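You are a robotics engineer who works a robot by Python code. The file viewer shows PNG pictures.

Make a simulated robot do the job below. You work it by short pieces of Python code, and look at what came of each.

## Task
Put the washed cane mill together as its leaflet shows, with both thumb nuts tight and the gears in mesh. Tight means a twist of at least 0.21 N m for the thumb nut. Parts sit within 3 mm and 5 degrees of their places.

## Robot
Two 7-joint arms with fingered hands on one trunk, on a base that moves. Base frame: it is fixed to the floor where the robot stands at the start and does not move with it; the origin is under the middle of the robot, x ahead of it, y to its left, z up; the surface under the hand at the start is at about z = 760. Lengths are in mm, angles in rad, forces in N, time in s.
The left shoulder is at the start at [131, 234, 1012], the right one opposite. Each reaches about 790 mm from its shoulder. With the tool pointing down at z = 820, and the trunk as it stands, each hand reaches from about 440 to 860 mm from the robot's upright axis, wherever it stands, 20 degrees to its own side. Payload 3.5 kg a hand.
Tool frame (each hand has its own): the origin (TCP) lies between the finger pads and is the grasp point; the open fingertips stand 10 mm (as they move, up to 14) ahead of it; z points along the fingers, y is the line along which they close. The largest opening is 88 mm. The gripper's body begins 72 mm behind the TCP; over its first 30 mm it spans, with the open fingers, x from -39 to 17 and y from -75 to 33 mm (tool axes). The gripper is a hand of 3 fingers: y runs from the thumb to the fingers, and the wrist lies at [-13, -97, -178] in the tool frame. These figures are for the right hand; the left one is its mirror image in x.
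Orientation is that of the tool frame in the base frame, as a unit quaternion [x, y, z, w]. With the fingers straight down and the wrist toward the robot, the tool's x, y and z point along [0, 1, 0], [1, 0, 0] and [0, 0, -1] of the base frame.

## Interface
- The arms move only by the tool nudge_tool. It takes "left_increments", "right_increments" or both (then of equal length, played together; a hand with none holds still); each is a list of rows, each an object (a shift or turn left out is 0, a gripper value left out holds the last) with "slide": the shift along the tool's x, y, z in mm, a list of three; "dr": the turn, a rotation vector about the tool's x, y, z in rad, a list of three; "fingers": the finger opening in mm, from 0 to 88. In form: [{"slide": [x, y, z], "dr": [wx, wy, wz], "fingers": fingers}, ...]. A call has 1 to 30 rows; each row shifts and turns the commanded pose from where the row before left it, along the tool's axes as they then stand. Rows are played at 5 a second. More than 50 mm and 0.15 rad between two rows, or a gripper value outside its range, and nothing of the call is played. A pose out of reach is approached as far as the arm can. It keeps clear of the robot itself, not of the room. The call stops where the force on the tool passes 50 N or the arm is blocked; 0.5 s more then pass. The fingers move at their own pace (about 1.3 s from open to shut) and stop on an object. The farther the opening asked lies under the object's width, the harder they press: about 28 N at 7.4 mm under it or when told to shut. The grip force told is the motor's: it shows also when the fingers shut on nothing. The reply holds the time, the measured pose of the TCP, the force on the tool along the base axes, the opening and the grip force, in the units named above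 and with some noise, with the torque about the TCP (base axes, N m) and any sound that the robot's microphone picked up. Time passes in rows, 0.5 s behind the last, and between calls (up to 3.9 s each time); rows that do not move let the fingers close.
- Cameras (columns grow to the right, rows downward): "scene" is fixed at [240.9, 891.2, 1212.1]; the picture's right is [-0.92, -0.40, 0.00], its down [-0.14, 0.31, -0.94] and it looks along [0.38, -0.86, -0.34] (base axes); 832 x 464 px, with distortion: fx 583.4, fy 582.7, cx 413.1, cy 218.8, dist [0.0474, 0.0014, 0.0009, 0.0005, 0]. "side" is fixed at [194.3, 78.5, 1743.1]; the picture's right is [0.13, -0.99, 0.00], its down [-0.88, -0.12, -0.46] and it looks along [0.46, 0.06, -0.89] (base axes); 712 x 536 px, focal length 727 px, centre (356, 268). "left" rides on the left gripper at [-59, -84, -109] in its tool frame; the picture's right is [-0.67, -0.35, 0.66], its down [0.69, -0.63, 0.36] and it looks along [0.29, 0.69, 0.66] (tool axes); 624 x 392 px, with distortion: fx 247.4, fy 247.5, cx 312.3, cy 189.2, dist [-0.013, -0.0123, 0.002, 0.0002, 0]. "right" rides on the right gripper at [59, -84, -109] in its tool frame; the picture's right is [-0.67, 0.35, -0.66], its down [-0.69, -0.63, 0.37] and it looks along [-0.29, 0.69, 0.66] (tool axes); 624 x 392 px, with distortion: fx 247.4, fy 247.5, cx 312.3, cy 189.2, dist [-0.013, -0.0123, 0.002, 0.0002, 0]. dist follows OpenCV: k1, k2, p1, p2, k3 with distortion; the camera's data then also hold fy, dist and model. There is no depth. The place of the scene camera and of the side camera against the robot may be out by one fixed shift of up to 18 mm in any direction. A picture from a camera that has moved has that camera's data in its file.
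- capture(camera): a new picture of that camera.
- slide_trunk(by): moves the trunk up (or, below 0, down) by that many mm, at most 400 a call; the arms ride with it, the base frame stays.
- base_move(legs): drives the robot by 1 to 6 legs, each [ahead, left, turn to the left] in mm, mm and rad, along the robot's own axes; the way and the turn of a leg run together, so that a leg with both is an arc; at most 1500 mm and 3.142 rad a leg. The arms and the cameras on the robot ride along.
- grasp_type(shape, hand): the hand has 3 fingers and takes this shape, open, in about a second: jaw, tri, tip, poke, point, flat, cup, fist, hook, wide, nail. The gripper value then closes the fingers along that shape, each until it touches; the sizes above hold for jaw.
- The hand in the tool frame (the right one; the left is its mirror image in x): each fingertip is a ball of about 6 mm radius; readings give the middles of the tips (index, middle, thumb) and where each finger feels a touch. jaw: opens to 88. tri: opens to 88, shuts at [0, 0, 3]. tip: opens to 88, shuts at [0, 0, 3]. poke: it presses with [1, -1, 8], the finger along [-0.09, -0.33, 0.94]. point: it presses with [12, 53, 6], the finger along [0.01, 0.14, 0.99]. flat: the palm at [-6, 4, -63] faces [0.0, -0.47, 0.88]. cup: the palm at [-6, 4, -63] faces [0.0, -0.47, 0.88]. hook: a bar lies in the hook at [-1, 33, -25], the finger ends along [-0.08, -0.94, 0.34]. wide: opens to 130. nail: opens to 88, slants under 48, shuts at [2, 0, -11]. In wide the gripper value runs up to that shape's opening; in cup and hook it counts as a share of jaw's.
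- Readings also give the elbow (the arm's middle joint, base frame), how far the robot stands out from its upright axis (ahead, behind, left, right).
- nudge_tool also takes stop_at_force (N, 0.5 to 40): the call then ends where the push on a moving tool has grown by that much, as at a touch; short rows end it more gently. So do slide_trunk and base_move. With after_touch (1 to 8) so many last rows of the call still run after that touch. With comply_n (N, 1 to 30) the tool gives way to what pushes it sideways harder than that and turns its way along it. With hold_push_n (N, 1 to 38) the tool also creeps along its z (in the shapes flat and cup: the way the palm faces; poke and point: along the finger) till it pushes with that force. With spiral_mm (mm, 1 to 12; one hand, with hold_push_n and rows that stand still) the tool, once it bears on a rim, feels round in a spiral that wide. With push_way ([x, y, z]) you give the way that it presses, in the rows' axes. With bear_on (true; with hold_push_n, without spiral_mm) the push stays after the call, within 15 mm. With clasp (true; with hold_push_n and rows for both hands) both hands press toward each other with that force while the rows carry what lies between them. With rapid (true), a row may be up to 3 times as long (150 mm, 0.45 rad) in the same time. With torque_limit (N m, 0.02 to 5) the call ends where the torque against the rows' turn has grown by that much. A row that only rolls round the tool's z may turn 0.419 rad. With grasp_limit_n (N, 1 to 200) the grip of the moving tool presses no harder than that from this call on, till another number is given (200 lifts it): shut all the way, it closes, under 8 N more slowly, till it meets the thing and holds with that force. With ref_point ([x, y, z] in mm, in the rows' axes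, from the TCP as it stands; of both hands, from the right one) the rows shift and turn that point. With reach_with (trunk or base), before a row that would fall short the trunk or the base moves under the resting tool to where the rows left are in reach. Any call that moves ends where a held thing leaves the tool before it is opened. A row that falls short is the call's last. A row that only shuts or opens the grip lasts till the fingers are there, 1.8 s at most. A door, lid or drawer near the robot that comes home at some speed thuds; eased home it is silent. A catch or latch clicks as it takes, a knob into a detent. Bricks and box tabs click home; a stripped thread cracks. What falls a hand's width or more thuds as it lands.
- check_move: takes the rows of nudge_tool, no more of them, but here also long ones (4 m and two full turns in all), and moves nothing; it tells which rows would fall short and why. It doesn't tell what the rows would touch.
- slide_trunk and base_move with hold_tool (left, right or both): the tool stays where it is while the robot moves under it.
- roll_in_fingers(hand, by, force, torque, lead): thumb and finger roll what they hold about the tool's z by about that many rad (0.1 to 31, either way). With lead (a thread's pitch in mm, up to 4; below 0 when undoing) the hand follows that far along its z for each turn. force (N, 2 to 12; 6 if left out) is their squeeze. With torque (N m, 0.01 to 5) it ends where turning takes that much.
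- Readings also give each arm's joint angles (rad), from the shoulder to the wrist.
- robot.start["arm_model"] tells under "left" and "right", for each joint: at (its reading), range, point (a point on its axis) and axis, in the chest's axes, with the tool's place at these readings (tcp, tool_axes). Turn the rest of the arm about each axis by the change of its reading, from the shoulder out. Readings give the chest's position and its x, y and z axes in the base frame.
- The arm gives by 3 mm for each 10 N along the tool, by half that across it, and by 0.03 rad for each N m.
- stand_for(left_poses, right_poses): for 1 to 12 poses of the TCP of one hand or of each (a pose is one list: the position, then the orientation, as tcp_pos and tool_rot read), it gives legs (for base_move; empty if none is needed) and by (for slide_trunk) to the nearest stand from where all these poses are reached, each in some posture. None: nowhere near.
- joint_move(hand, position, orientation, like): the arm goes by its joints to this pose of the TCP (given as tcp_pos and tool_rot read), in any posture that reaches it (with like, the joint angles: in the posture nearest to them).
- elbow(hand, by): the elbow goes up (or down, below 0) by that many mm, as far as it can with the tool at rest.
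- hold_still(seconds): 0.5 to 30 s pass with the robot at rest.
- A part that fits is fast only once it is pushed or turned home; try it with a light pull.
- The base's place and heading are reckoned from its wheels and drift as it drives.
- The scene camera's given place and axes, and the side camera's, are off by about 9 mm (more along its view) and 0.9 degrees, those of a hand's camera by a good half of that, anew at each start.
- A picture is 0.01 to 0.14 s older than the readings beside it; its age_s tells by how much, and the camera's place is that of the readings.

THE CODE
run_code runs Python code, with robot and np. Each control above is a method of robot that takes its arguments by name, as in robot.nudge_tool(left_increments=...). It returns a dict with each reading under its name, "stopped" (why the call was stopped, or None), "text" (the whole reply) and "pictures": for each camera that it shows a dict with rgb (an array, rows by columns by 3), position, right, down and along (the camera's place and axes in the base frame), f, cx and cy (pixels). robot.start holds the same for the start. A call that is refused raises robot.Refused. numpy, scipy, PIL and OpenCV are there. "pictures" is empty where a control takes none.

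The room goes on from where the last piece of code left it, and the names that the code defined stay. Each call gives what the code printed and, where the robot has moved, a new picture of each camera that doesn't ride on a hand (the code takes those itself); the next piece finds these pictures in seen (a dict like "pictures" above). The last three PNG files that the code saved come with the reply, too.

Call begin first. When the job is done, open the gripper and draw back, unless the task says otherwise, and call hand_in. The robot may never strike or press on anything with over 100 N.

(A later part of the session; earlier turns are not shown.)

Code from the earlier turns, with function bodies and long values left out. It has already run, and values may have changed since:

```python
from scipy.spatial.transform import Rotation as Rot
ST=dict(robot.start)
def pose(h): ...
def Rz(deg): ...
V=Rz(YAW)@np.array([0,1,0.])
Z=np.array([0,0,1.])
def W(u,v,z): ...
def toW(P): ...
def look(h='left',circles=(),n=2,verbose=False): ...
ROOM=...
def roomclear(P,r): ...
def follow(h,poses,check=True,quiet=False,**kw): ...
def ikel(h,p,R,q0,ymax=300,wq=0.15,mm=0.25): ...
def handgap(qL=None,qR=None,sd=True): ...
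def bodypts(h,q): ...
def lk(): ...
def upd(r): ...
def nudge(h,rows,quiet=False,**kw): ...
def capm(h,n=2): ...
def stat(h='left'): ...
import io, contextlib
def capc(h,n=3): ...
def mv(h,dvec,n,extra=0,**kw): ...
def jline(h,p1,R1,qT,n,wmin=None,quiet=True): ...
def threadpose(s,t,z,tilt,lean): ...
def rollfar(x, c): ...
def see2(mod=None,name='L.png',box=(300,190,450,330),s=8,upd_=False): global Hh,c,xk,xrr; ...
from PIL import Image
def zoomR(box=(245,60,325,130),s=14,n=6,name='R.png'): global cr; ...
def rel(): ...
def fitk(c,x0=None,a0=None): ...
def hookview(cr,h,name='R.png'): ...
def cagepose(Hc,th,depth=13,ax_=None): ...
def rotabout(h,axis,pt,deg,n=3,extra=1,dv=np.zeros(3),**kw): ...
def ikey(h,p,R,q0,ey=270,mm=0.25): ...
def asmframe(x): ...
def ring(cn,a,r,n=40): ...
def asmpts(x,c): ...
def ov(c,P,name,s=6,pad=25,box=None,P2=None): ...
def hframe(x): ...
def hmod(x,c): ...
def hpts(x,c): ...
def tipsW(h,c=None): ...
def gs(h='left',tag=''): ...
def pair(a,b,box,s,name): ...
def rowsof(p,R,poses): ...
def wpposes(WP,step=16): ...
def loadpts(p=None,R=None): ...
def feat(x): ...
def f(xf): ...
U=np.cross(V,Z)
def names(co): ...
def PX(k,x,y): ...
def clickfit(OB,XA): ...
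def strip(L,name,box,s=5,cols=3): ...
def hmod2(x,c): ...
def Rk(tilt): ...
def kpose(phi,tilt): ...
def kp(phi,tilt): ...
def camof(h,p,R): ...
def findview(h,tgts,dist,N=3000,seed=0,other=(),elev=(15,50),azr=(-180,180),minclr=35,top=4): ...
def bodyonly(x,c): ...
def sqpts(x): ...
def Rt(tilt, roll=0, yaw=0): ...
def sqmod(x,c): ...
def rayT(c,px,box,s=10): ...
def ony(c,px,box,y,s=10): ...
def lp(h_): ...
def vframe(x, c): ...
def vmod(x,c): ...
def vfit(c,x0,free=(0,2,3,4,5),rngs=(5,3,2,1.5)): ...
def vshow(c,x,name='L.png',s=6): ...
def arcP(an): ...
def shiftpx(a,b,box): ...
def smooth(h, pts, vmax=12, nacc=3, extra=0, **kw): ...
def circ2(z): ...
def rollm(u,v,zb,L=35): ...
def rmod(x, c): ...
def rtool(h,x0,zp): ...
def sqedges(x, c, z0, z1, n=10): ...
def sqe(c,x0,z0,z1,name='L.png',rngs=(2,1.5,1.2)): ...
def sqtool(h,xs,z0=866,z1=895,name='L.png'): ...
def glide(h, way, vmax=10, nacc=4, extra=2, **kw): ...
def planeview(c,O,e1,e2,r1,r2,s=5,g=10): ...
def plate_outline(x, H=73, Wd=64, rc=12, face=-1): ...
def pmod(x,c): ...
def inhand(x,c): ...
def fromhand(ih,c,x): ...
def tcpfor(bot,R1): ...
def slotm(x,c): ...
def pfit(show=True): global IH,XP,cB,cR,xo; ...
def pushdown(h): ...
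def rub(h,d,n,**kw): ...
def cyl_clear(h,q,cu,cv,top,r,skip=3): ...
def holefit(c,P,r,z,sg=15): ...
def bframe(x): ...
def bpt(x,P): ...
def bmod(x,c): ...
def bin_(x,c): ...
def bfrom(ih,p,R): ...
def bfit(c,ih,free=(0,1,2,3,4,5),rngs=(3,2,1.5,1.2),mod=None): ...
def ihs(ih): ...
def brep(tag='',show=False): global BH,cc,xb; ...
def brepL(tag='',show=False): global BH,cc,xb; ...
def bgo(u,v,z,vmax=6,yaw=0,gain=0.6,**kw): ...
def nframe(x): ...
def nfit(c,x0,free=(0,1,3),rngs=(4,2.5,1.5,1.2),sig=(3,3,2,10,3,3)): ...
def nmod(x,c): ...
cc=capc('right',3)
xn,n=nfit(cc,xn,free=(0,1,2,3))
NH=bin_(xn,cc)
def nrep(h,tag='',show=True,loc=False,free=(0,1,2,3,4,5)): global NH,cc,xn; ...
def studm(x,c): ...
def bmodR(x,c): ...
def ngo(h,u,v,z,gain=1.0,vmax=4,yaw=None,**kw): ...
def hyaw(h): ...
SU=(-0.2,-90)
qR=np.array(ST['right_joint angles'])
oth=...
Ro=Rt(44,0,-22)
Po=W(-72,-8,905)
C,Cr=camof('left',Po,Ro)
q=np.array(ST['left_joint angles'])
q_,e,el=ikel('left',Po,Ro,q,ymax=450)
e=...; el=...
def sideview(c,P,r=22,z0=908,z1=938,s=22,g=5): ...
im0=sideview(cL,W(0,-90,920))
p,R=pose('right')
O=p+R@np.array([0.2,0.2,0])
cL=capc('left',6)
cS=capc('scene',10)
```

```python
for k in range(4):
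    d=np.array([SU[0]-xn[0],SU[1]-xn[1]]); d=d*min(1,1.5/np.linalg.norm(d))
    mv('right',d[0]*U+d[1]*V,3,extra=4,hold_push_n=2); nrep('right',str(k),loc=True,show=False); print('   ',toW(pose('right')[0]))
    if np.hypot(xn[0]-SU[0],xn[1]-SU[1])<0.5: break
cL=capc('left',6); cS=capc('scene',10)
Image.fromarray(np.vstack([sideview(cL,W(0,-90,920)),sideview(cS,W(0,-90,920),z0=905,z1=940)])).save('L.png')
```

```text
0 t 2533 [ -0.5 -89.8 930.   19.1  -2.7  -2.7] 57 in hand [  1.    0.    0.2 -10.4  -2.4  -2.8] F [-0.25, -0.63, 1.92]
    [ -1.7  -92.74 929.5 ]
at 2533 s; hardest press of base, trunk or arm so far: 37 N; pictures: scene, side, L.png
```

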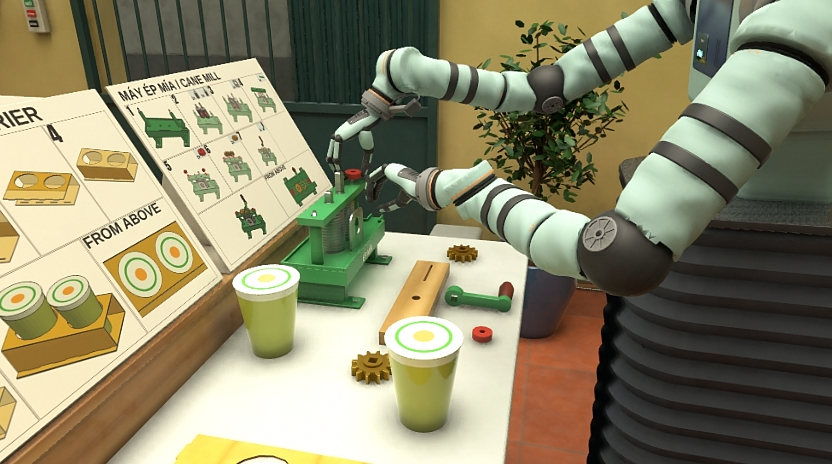

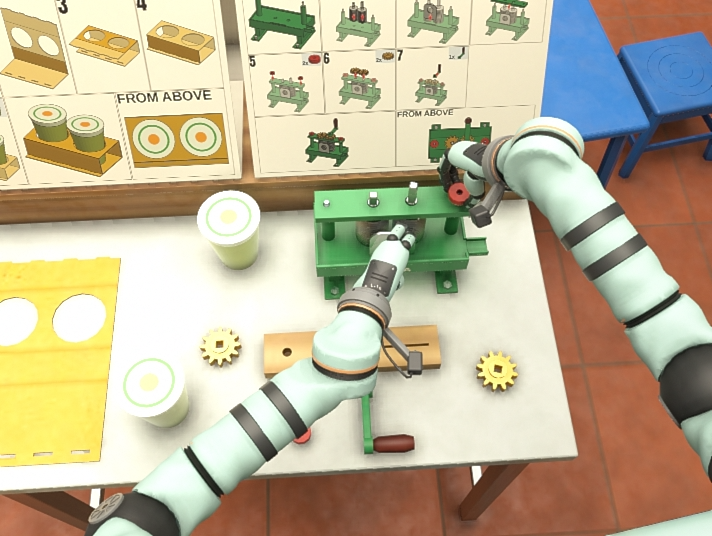

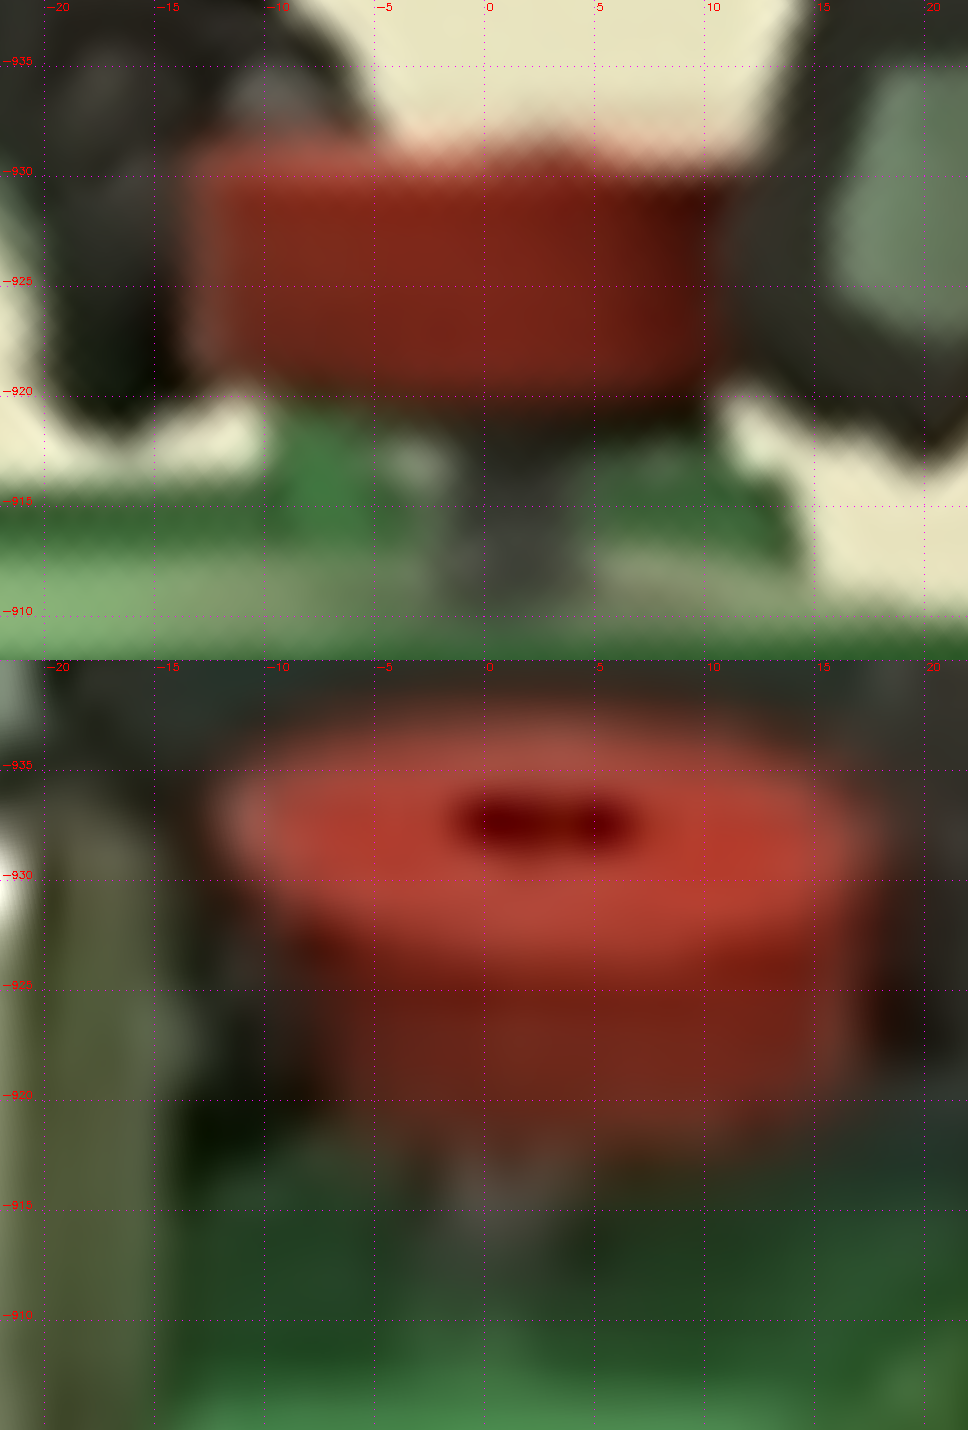

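```python
def probe(h,d,push=2.5):
    mv(h,d,2,extra=4,hold_push_n=push); F=np.array(ST[h+'_mean force']); 
    with contextlib.redirect_stdout(io.StringIO()): nrep(h,loc=True,show=False,free=(0,1,3,4,5))
    print('tcp',toW(pose(h)[0]),'vis',toW(cc['tv'][0]).round(1),'F',np.round([F@U,F@V,F[2]],1),'nut',xn.round(1),'hand',NH[0].round(1))
for d in (1.2*U,1.2*U,-1.2*U,-1.2*U,-1.2*U,-1.2*U,1.2*U,1.2*U): probe('right',d)
```

```text
tcp [  0.92 -92.53 928.4 ] vis [  1.4 -91.  929.6] F [-0.  -0.6  0.9] nut [  2.  -89.7 929.4  20.2   0.5  -1.4] hand [0.8 1.1 0.2]
tcp [  0.48 -92.64 925.4 ] vis [  2.3 -91.6 927.9] F [-0.5 -1.   2.5] nut [  2.9 -90.4 927.7  19.7  -1.4  -0.4] hand [0.8 1.1 0.2]
tcp [  0.2  -93.39 927.2 ] vis [  1.9 -91.  927.8] F [ 2.  -0.8  2.3] nut [  3.1 -90.2 927.6  20.7  -1.3  -0.4] hand [0.2 1.4 0.2]
tcp [  0.04 -93.25 927.2 ] vis [  2.  -91.  927.6] F [ 3.3 -1.5  2.7] nut [  3.3 -90.3 927.5  18.4  -1.5  -0.4] hand [-0.1  1.5  0.2]
tcp [  0.04 -93.65 926.5 ] vis [  0.8 -91.  927.7] F [ 5.8 -1.2  2.5] nut [  2.9 -90.2 927.6  20.1  -1.4  -0.2] hand [-0.3  2.2  0.2]
tcp [ -0.54 -93.53 926.1 ] vis [  0.6 -91.6 927.7] F [ 7.7 -1.5  2.1] nut [  3.2 -90.4 927.5  18.9  -1.4  -0.3] hand [-0.3  2.9  0.2]
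tcp [ -0.33 -93.47 926.  ] vis [  0.6 -91.9 927.8] F [ 4.7 -1.3  2.1] nut [  3.1 -90.7 927.6  18.2  -1.2  -0.5] hand [-0.2  2.8  0.2]
tcp [  0.12 -92.85 927.  ] vis [  0.7 -91.1 927.9] F [ 1.9 -1.9  2.4] nut [  2.7 -90.1 927.7  18.1  -1.6  -0.3] hand [-0.1  2.2  0.2]
at 2545 s; hardest press of base, trunk or arm so far: 37 N; pictures: scene, side
```

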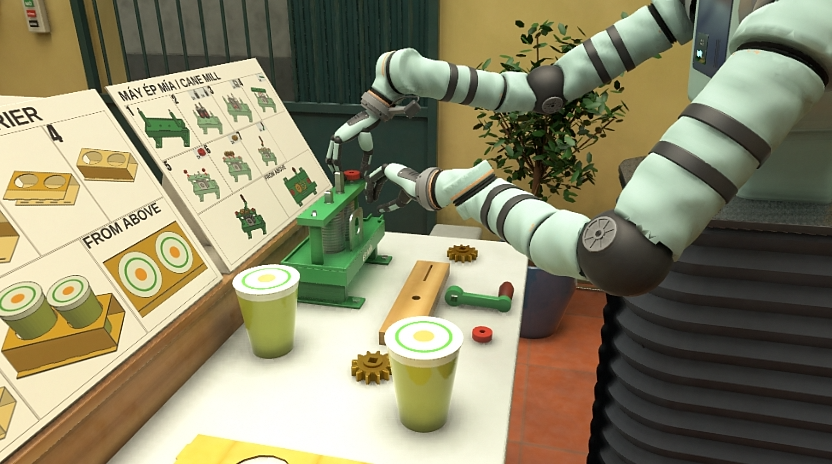

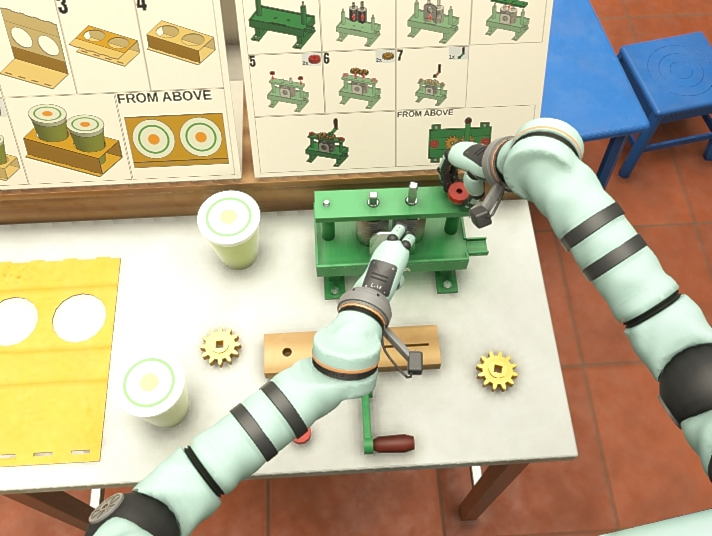

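```python
def Fw(h): F=np.array(ST[h+'_mean force']); return np.array([F@U,F@V,F[2]])
def unload(h,n=2,k=0.35,**kw):
    for i in range(n):
        F=Fw(h)
        if np.hypot(F[0],F[1])<0.9: break
        mv(h,k*(F[0]*U+F[1]*V),1,extra=4,**kw)
    return Fw(h).round(1)
print(unload('right',hold_push_n=2.5))
p,R=pose('right'); O=p+R@np.array([0.3,0,0])
rotabout('right',Z,O,-70,n=12,extra=3,hold_push_n=2.5,torque_limit=0.12); gs('right'); print(ST['right_torque'],hyaw('right'),toW(pose('right')[0]))
nrep('right',loc=True,free=(0,1,3,4,5))
cL=capc('left',6); CL0=cL
Image.fromarray(sideview(cL,W(0,-90,920))).save('L.png')
```

```text
[ 0.8 -0.4  2.3]
 z 926.0 w 20.8 gf 9.1 [[7.1, 16.2, 4.6], [-8.0, 16.6, 2.5], [0.5, -17.1, 1.4]] [[7.1, 12.5, 3.6], [-6.3, 11.8, 2.7], [1.0, -13.8, 1.3]] [ 1.3 -0.8  3. ] 
[-0.012, -0.039, -0.01] -40.31547758157612 [  0.34 -94.14 926.  ]
 t 2550 [  1.5 -93.  927.  -49.6  -2.   -0.6] 56 in hand [ 0.6  1.7  0.2 -9.3 -2.1 -0.7] F [1.3, -0.81, 2.99]
at 2550 s; hardest press of base, trunk or arm so far: 37 N; pictures: scene, side, R.png, L.png
```

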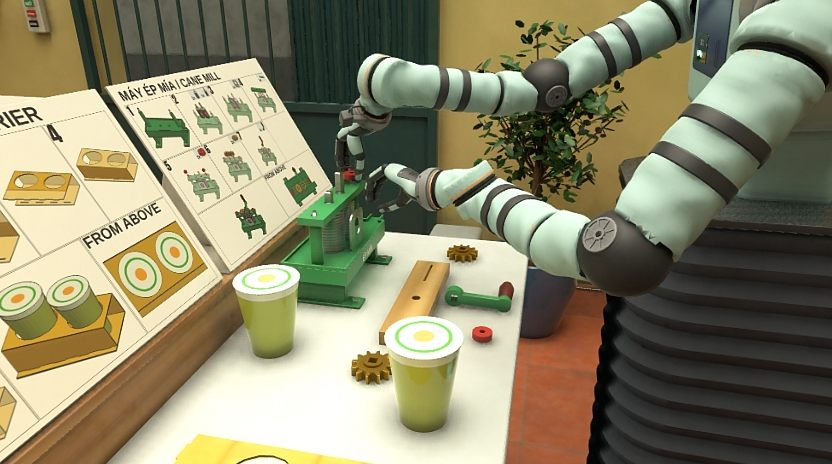

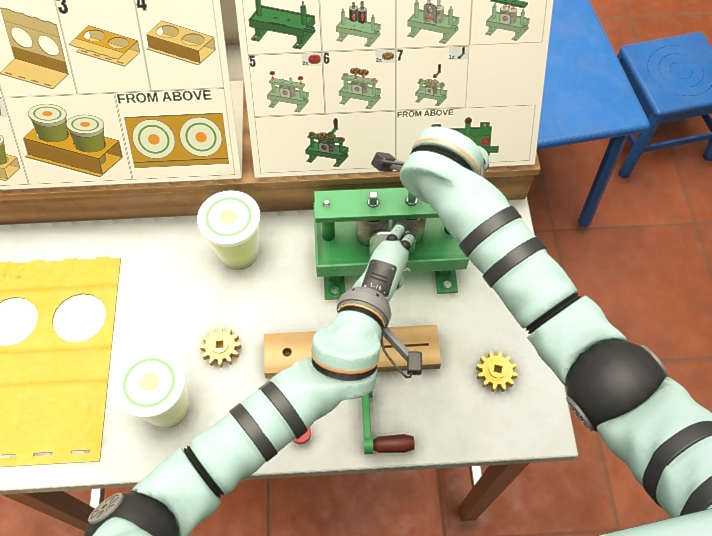

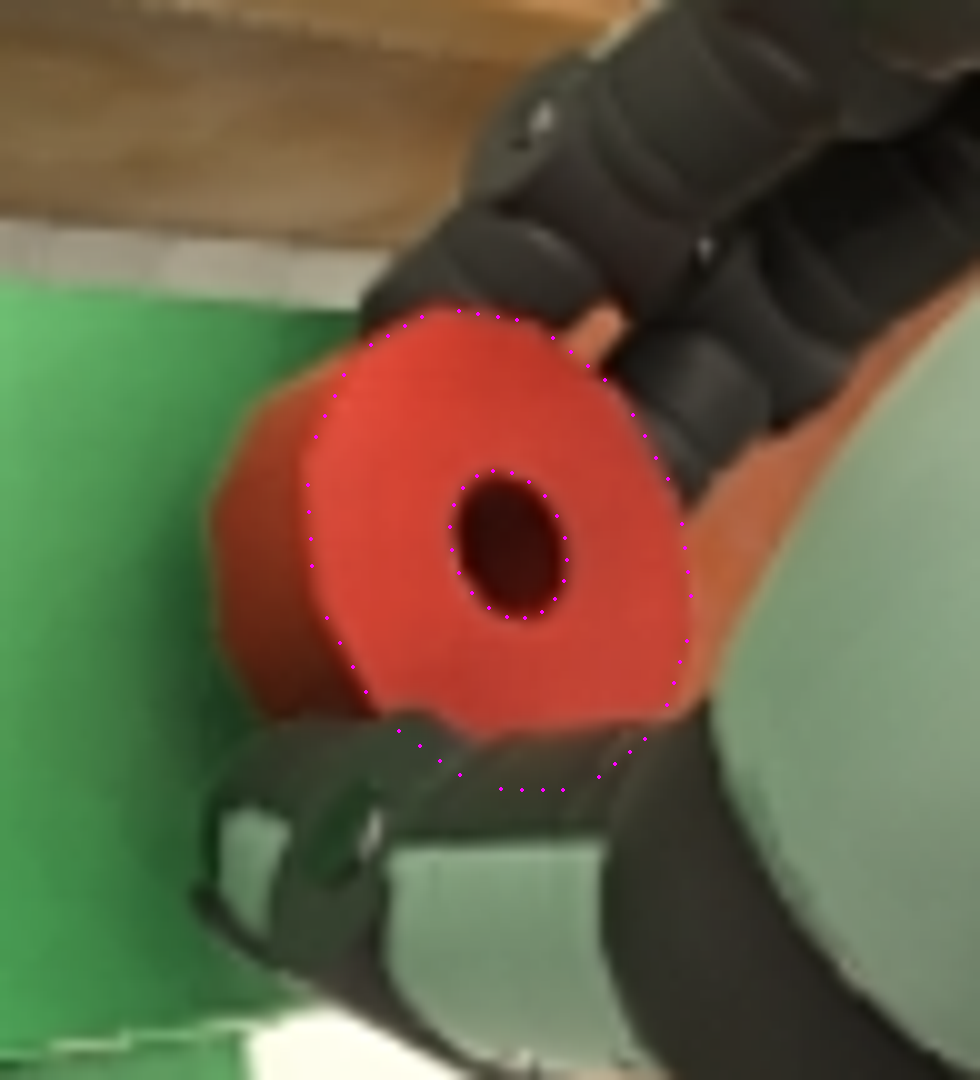

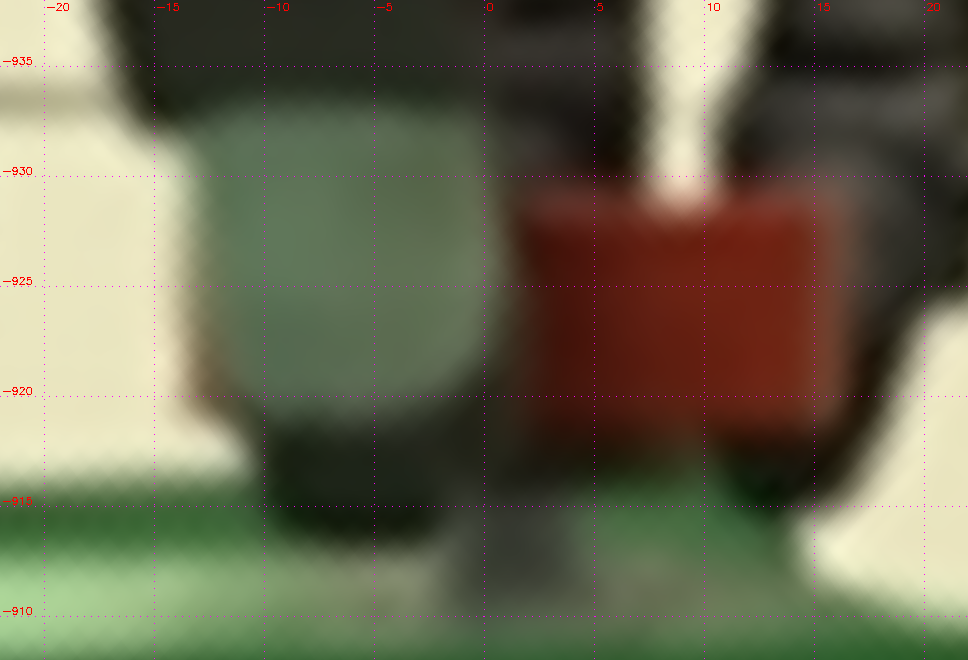

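```python
REF={'right':np.array([0.6,-93.3])}
def arcrows(h,C,yaw1,z1,n):
    p,R=pose(h); y0=hyaw(h); P1=W(C[0],C[1],z1); rows=[]; pa,Ra=p,R; R1=Rt(0,0,yaw1); dR=Rot.from_matrix(Rz(yaw1-y0).T@R1@R.T).as_rotvec()
    for i in range(1,n+1):
        f=i/n; pb=p+(P1-p)*f; Rb=Rz((yaw1-y0)*f)@Rot.from_rotvec(dR*f).as_matrix()@R
        rows.append({'slide':[float(t) for t in Ra.T@(pb-pa)],'dr':[float(t) for t in Rot.from_matrix(Ra.T@Rb).as_rotvec()]}); pa,Ra=pb,Rb
    return rows
def stroke(h,y0,y1,z,grip=9,push=2,tl=0.1,op=37,n=12):
    nudge(h,[{'fingers':op},{}],quiet=True)
    if ST['stopped']: return 'open '+ST['stopped']
    nudge(h,arcrows(h,REF[h],y0,z,13)+[{}],quiet=True)
    if ST['stopped']: return 'back '+ST['stopped']
    e=W(*REF[h],z)-pose(h)[0]
    if np.linalg.norm(e)>1.2: mv(h,e*0.8,1,extra=1)
    nudge(h,[{'fingers':0},{},{},{}],quiet=True,grasp_limit_n=grip)
    if ST['stopped']: return 'close '+ST['stopped']
    F0=Fw(h); w=toW(pose(h)[0]); REF[h]=REF[h]+0.5*(w[:2]+0.3*F0[:2]-REF[h]); tc=ST[h+'_touch']
    if ST[h+'_grip_width']<15: return 'empty'
    p,R=pose(h); kw={'hold_push_n':push} if push else {}
    rotabout(h,Z,p+R@np.array([0.3 if h=='right' else -0.3,0,0]),y1-hyaw(h),n=n,extra=3,dv=0.3*(F0[0]*U+F0[1]*V)-(0 if push else 0.3)*Z,torque_limit=tl,**kw)
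    print('grip F',F0.round(1),'at',w.round(1),'end F',Fw(h).round(1),'T',ST[h+'_torque'],'yaw %.0f z %.1f'%(hyaw(h),pose(h)[0][2]),'w',ST[h+'_grip_width'],ST['stopped'] or '')
    return ST['stopped']
def fixcam(h,ref,n=5):
    c=capm(h,n); d=dict(ref); d['rgb']=c['rgb']; return d
for k in range(4):
    r=stroke('right',48,-42,927.0)
    if r: print(r); break
Image.fromarray(np.vstack([sideview(CL0,W(0,-90,920)),sideview(fixcam('left',CL0),W(0,-90,920))])).save('L.png')
nrep('right',loc=True,free=(0,1,3,4,5))
```

```text
grip F [ 0.5  0.2 -0. ] at [  1.8 -93.3 925. ] end F [-3.8 -1.4  1.7] T [-0.04, -0.008, 0.03] yaw -42 z 924.5 w 21.9 
grip F [0.3 0.2 0.2] at [  1.7 -93.  926.2] end F [-2.7 -3.3  1.5] T [0.011, 0.029, 0.0] yaw -42 z 926.4 w 21.3 
grip F [0.6 0.6 0.1] at [  1.5 -91.9 925.6] end F [-1.4 -4.4  1.8] T [-0.01, -0.009, 0.03] yaw -42 z 924.8 w 21.1 
grip F [ 0.3  0.2 -0. ] at [  1.6 -92.7 925.9] end F [ 4.8 -1.4  1.8] T [-0.024, -0.089, 0.05] yaw -42 z 925.0 w 22.0 
 t 2590 [  1.8 -92.  926.4 -43.1   3.4  -6.3] 41 in hand [-0.9  1.9  0.2 -1.   3.2 -6.9] F [5.0, -0.46, 1.8]
at 2590 s; hardest press of base, trunk or arm so far: 37 N; pictures: scene, side, L.png, R.png
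```

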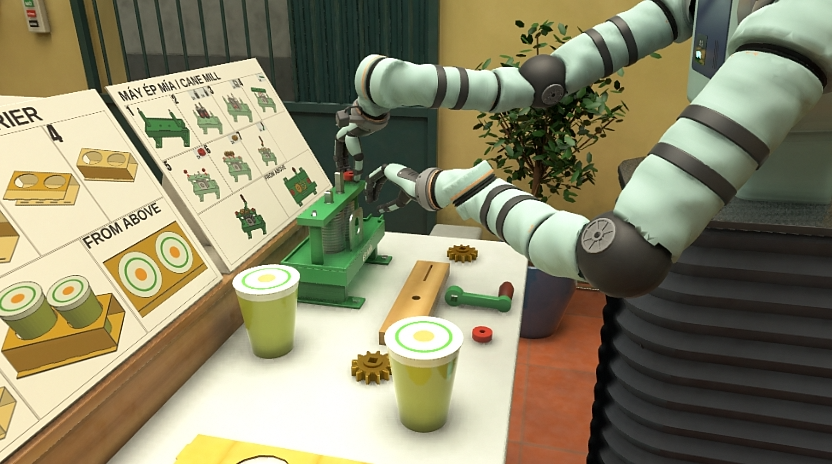

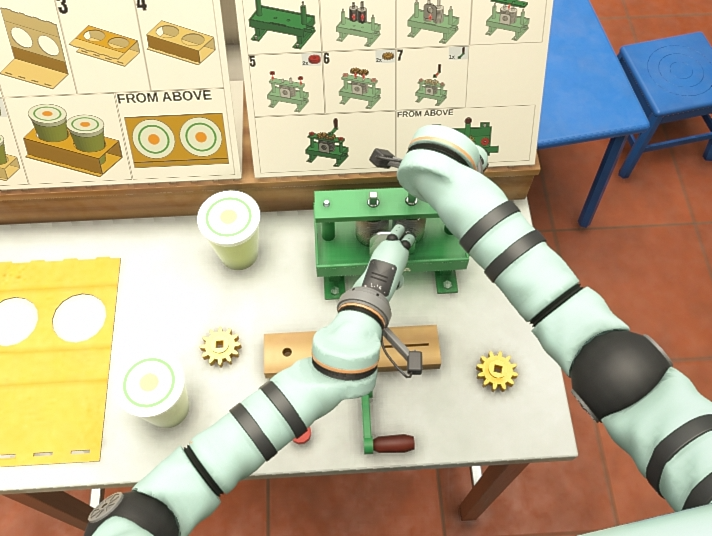

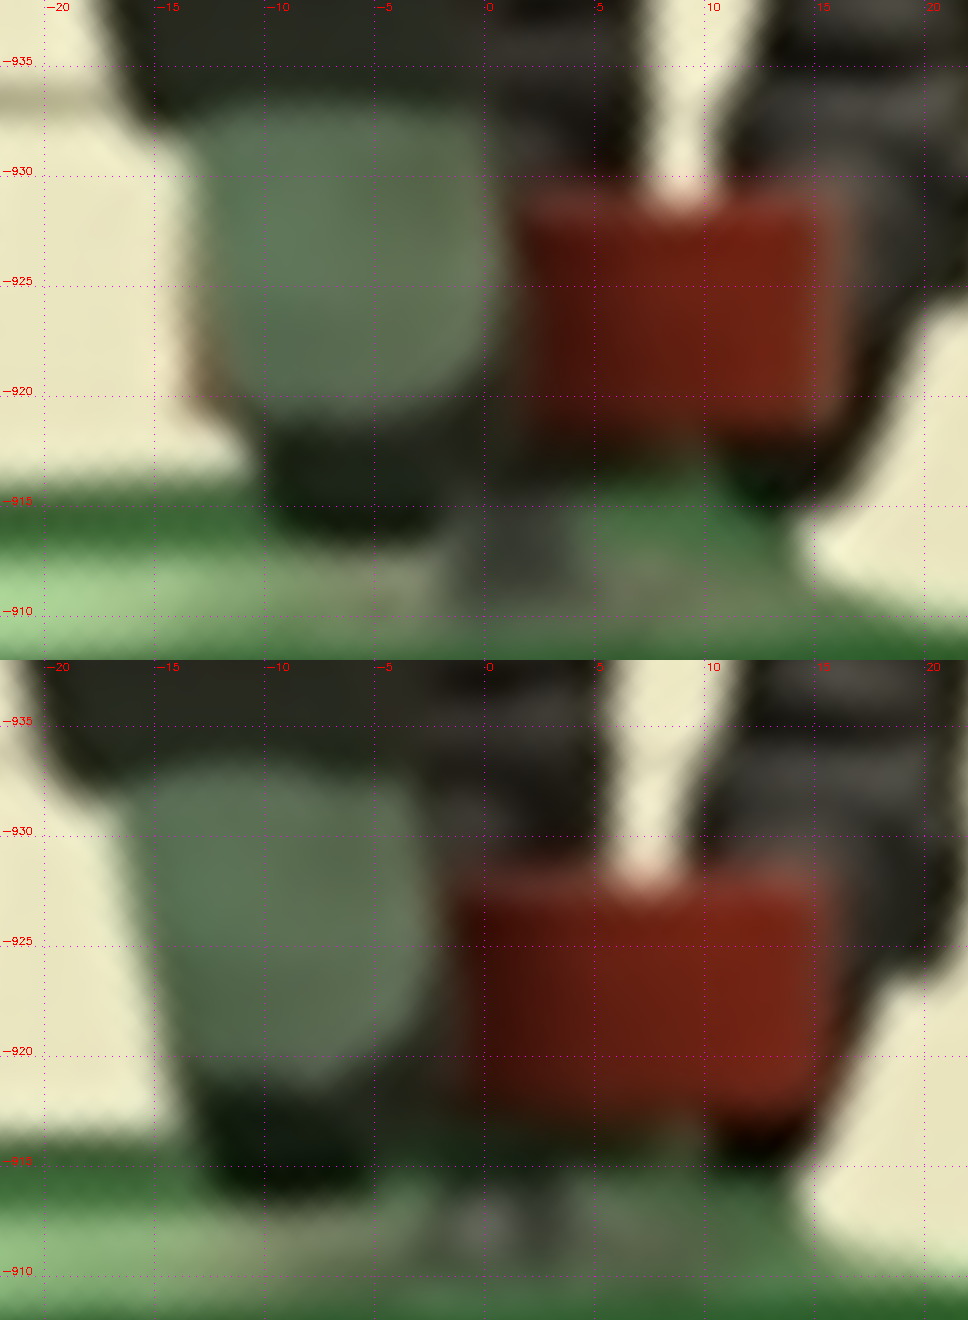

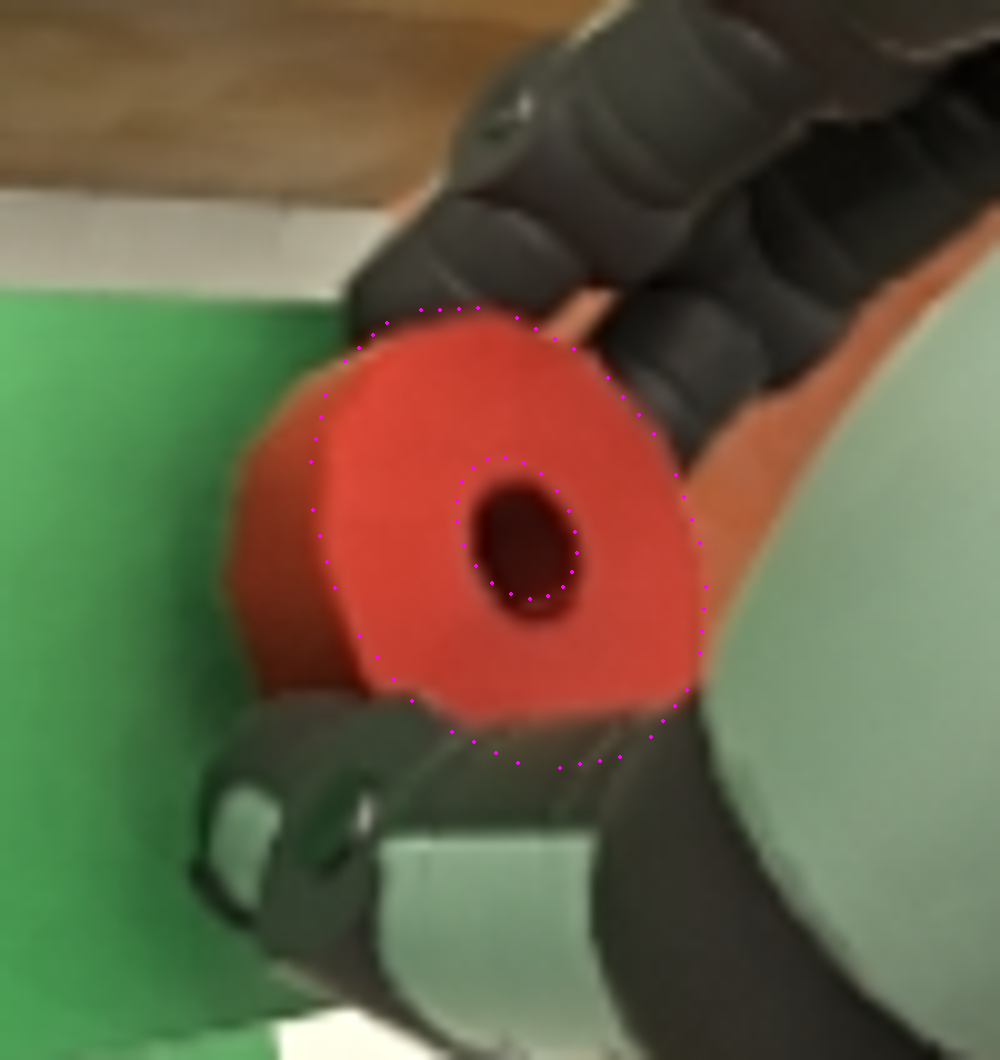

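```python
NZ={'right':929.0}; STUD={'right':(-0.2,-90),'left':(-0.2,90)}
def nutview(h,show=False):
    c=look(h,n=2); best=None
    for a in (0,10,20):
        x,n=nfit(c,[*STUD[h],NZ[h],a,0,0],free=(0,1,3),rngs=(3,2,1.2,1.0))
        if best is None or n>best[1]: best=(x,n)
    x,n=best; p,R=c['tv']; t=R.T@(W(*x[:3])-p)
    if show: ov(c,np.vstack([m[0] for m in nmod(x,c)]),h[0].upper()+'.png',10,pad=30)
    return x,t,n
def stroke(h,y0,dy,z,grip=9,push=0,tl=0.1,op=37,n=12,turn=True):
    nudge(h,[{'fingers':op},{}],quiet=True)
    if ST['stopped']: return 'open '+ST['stopped']
    nudge(h,arcrows(h,REF[h],y0,z,13)+[{},{}],quiet=True)
    if ST['stopped']: return 'back '+ST['stopped']
    x,t,nn=nutview(h); da=((x[3]+15-hyaw(h)+15)%30)-15; p,R=pose(h); dz=z-p[2]
    rotabout(h,Z,p,da,n=2,extra=2,dv=R@np.array([t[0],t[1],0])*0.9+0.8*dz*Z)
    x,t,nn=nutview(h); w=toW(pose(h)[0]); wr=toW(pose(h)[0]+pose(h)[1]@np.r_[t[:2],0]); REF[h]=REF[h]+0.5*(wr[:2]-REF[h])
    nudge(h,[{'fingers':0},{},{},{}],quiet=True,grasp_limit_n=grip)
    if ST['stopped']: return 'close '+ST['stopped']
    if ST[h+'_grip_width']<12: return 'empty'
    F0=Fw(h); p,R=pose(h); kw={'hold_push_n':push} if push else {}; ya=hyaw(h)
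    if turn: rotabout(h,Z,p+R@np.r_[t[:2],0],dy,n=n,extra=3,dv=-(0 if push else abs(dy)/288)*Z,torque_limit=tl,**kw)
    NZ[h]-=(ya-hyaw(h))/288
    print('nut',x[:4].round(1),nn,'t',t.round(1),'F0',F0.round(1),'| F',Fw(h).round(1),'Tz',ST[h+'_torque'][2],'yaw %.0f>%.0f z %.1f'%(ya,hyaw(h),pose(h)[0][2]),'w',ST[h+'_grip_width'],ST['stopped'] or '')
    return ST['stopped']
REF['right']=np.array([0.6,-93.5])
for k in range(8):
    r=stroke('right',45,-85,925.0)
    if r: print(r); break
Image.fromarray(np.vstack([sideview(CL0,W(0,-90,920)),sideview(fixcam('left',CL0),W(0,-90,920))])).save('L.png'); print(NZ)
```

```text
nut [  0.7 -90.2 929.   -2.2] 67 t [-0.2  0.9 -4.1] F0 [0.6 0.5 0. ] | F [ 4.8  0.3 -0.1] Tz -0.01 yaw 41>-44 z 924.2 w 22.4 
nut [  0.5 -89.9 928.7   1.7] 65 t [ 1.4 -0.3 -2.6] F0 [0.4 0.6 0. ] | F [7.5 0.8 0.6] Tz 0.0 yaw 43>-42 z 925.8 w 21.5 
nut [  0.4 -90.1 928.4   0.5] 65 t [ 0.2  0.1 -2.3] F0 [0.4 0.6 0. ] | F [4.7 1.5 0.1] Tz 0.06 yaw 47>-39 z 924.9 w 22.6 
nut [  0.3 -90.  928.1   4. ] 63 t [-0.4  0.1 -1.5] F0 [ 0.5  0.5 -0.1] | F [4.6 1.6 0.3] Tz 0.06 yaw 50>-34 z 925.2 w 21.6 
nut [  0.5 -89.7 927.8   9.1] 64 t [ 0.2 -0.6 -3.2] F0 [0.1 0.8 0.1] | F [ 4.1  3.4 -0.1] Tz 0.05 yaw 57>-28 z 922.7 w 20.5 
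nut [  0.7 -89.9 927.5 -15.8] 63 t [ 0.3 -0.8 -2.4] F0 [0.1 0.9 0.1] | F [4.4 2.8 0. ] Tz 0.04 yaw 58>-26 z 924.5 w 20.4 
nut [  0.  -89.9 927.2 -13.1] 61 t [ 0.2 -0.8 -2.1] F0 [-0.  -0.1 -0.1] | F [ 1.6 -0.5 -0. ] Tz 0.03 yaw 44>-41 z 925.9 w 23.0 
nut [  0.6 -90.2 926.9  -2.7] 60 t [-0.2 -1.8 -2. ] F0 [0.3 0.  0.2] | F [1.5 0.8 0.4] Tz 0.03 yaw 59>-25 z 923.7 w 20.8 
{'right': np.float64(926.6380925380194)}
at 2679 s; hardest press of base, trunk or arm so far: 37 N; pictures: scene, side, L.png
```

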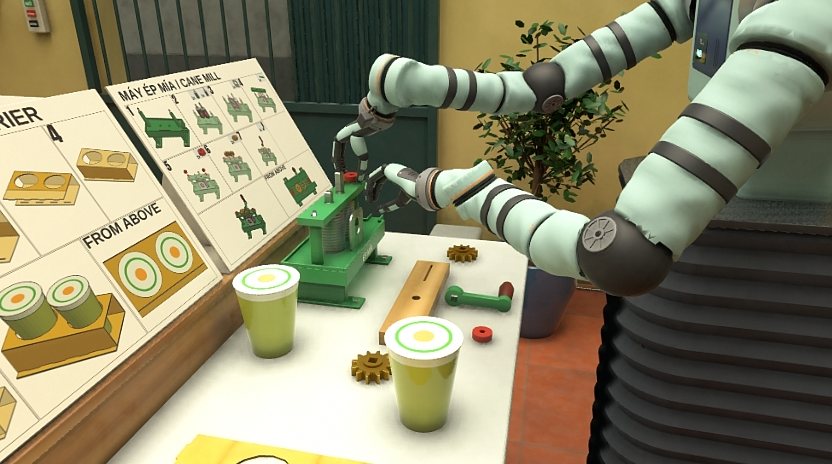

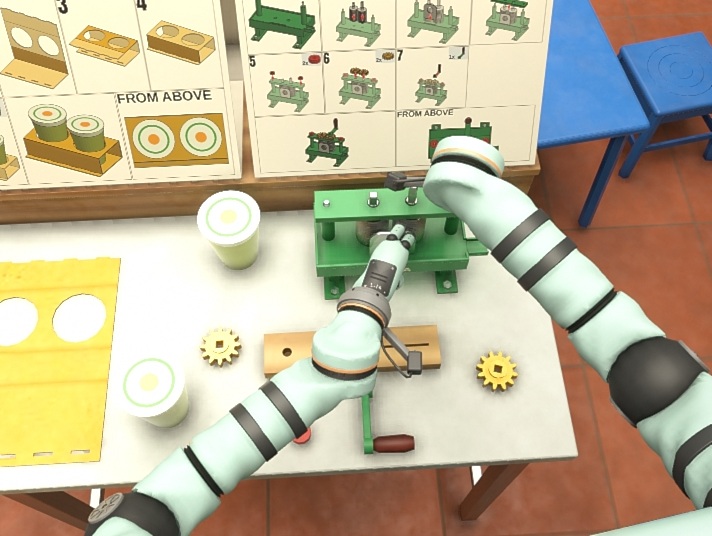

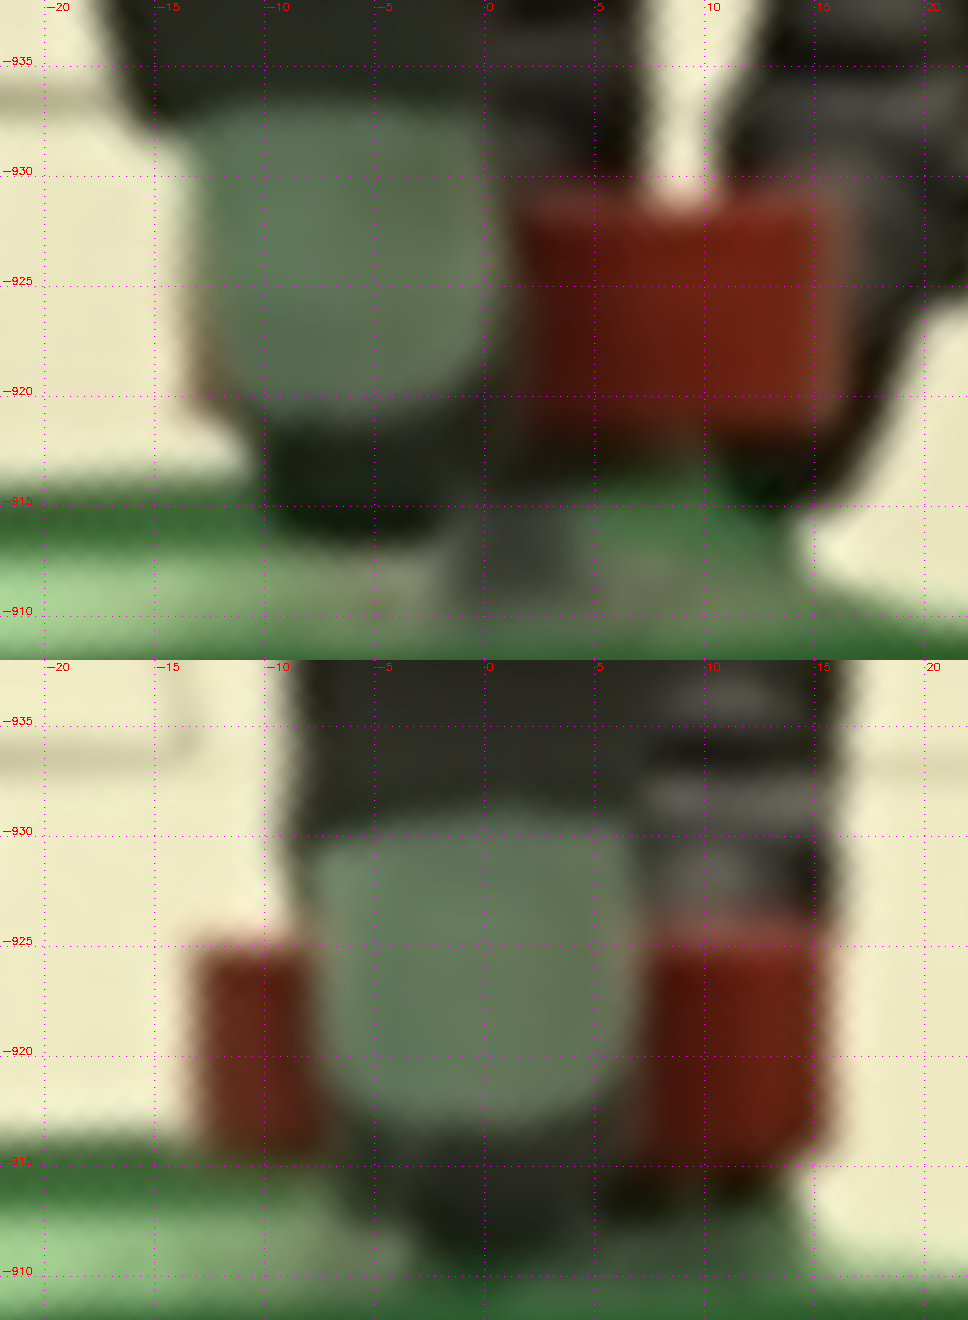

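```python
def tq(h,n=6):
    T=[]
    for i in range(n): upd(robot.hold_still(seconds=0.5)); T.append(ST[h+'_torque'])
    T=np.array(T); return T.mean(0).round(3),T.std(0).round(3)
for k in range(10):
    r=stroke('right',40,-80,924.5,grip=15,tl=0.1)
    if r or ST['right_torque'][2]>0.11: print(r); break
print(tq('right'),Fw('right')); gs('right')
Image.fromarray(sideview(fixcam('left',CL0),W(0,-90,920))).save('L.png'); print(NZ)
```

```text
nut [  1.1 -90.2 926.6   8.4] 57 t [-0.5 -0.8 -0.6] F0 [-0.6  0.3  0.1] | F [3.9 4.7 0.1] Tz 0.03 yaw 53>-27 z 926.2 w 20.1 
nut [  0.2 -89.9 926.4  15.4] 65 t [ 1.   0.  -1.6] F0 [0.7 0.2 0.2] | F [ 3.1 -0.7 -0.1] Tz 0.05 yaw 37>-43 z 924.6 w 22.3 
nut [  0.7 -90.  926.1   3.7] 63 t [-0.5  0.  -1.3] F0 [0.9 0.5 0. ] | F [ 1.4 -0.2 -0.4] Tz 0.0 yaw 47>-33 z 923.2 w 22.0 
nut [  0.9 -90.1 925.8  15. ] 61 t [-0.8 -0.   0.3] F0 [0.4 0.5 0. ] | F [4.3 1.  0.2] Tz 0.07 yaw 33>-47 z 923.5 w 21.0 
nut [  0.4 -89.6 925.5  -0.8] 62 t [1.  0.2 0.5] F0 [0.4 1.2 0. ] | F [0.4 1.2 0. ] Tz 0.07 yaw 43>-29 z 925.6 w 19.8 stopped in row 12 (right hand): the torque grew by the amount asked; the commanded pose is now the measured one
stopped in row 12 (right hand): the torque grew by the amount asked; the commanded pose is now the measured one
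(array([ 0.01, -0.04,  0.06]), array([0.02, 0.02, 0.03])) [3.98 2.87 0.13]
 z 925.7 w 19.7 gf 14.8 [[8.7, 15.5, 3.7], [-7.1, 17.7, 4.0], [1.2, -15.8, 1.6]] [[6.9, 13.3, 3.9], [-6.6, 14.2, 4.0], [0.1, -13.1, 2.0]] [3.4 3.5 0.1] 
{'right': np.float64(925.2794384490559)}
at 2737 s; hardest press of base, trunk or arm so far: 37 N; pictures: scene, side, L.png
```

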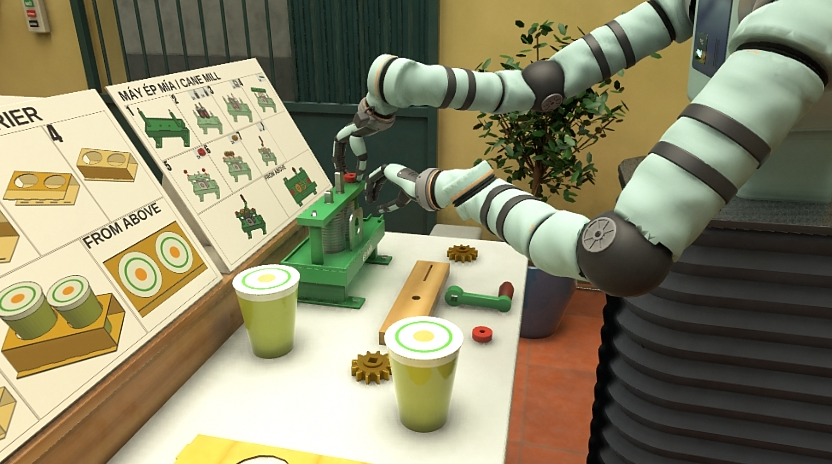

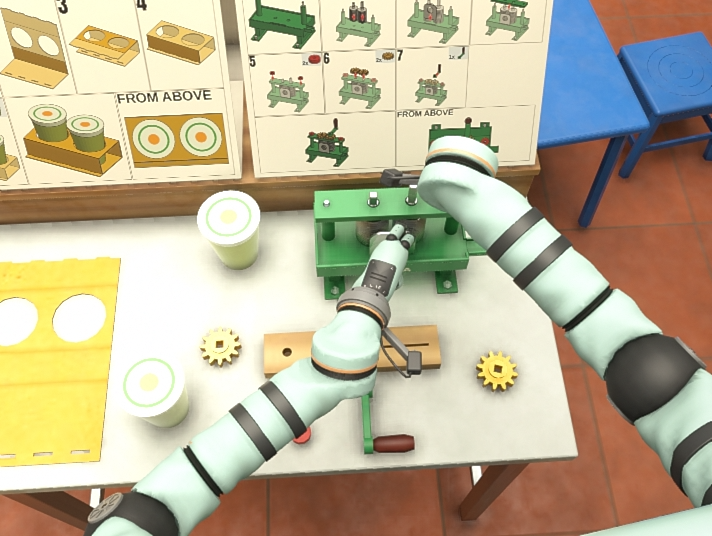

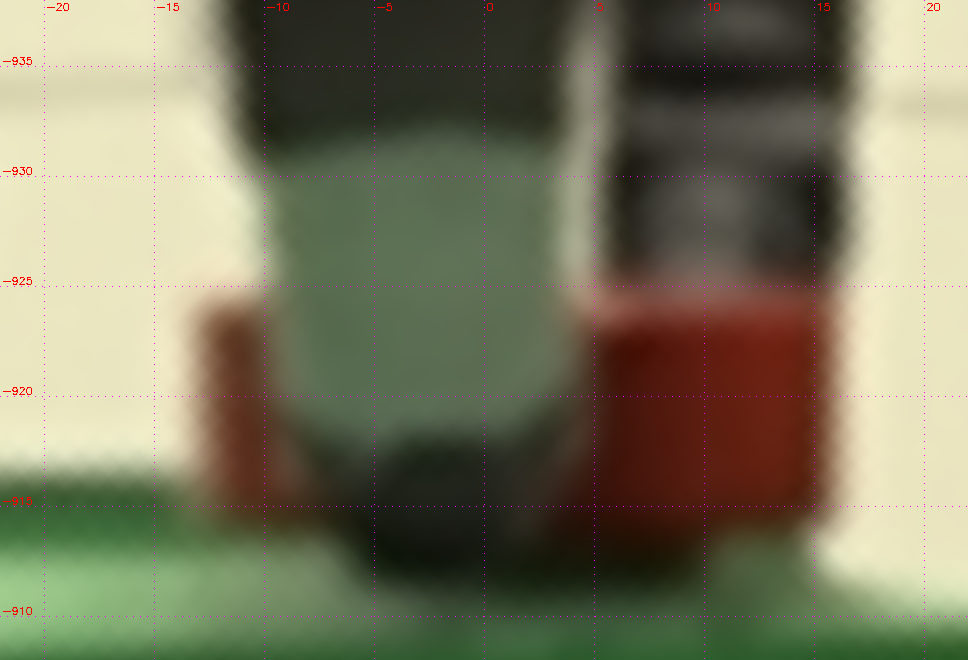

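```python
def creep(h,deg,steps,lim,tl=0.3,n=4,navg=3):
    out=[]
    for i in range(steps):
        p,R=pose(h); F=Fw(h); ya=hyaw(h)
        rotabout(h,Z,p,deg,n=n,extra=3,dv=0.25*(F[0]*U+F[1]*V)+deg/288*Z,torque_limit=tl); st=ST['stopped']; NZ[h]-=(ya-hyaw(h))/288
        T,_=tq(h,navg); out.append('%.0f:%.3f'%(hyaw(h),T[2]))
        if st or T[2]>lim: break
    print('   ',' '.join(out),'F',Fw(h).round(1),'w',ST[h+'_grip_width'],'gf',ST[h+'_finger_force'],st or ''); return T[2],st
for k in range(6):
    r=stroke('right',40,0,923.8,grip=20,turn=False)
    if r: print(r); break
    T,st=creep('right',-20,4,0.12)
    if T>0.12 or st: break
gs('right'); Image.fromarray(sideview(fixcam('left',CL0),W(0,-90,920))).save('L.png'); print(NZ)
```

```text
nut [  0.3 -90.4 925.3  -8.1] 61 t [-0.2 -0.5 -0.4] F0 [0.4 0.5 0.1] | F [0.4 0.5 0.1] Tz -0.04 yaw 36>36 z 925.3 w 20.3 
    17:0.153 F [ 2.7  4.2 -0.1] w 19.9 gf 20.1 
 z 924.8 w 19.9 gf 20.1 [[8.6, 14.2, 2.3], [-7.3, 17.7, 3.4], [2.0, -15.7, 1.9]] [[6.1, 12.0, 3.3], [-6.8, 13.9, 2.5], [1.2, -12.1, 1.8]] [ 1.9  4.6 -0.1] 
{'right': np.float64(925.2115312849369)}
at 2748 s; hardest press of base, trunk or arm so far: 37 N; pictures: scene, side, L.png
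```

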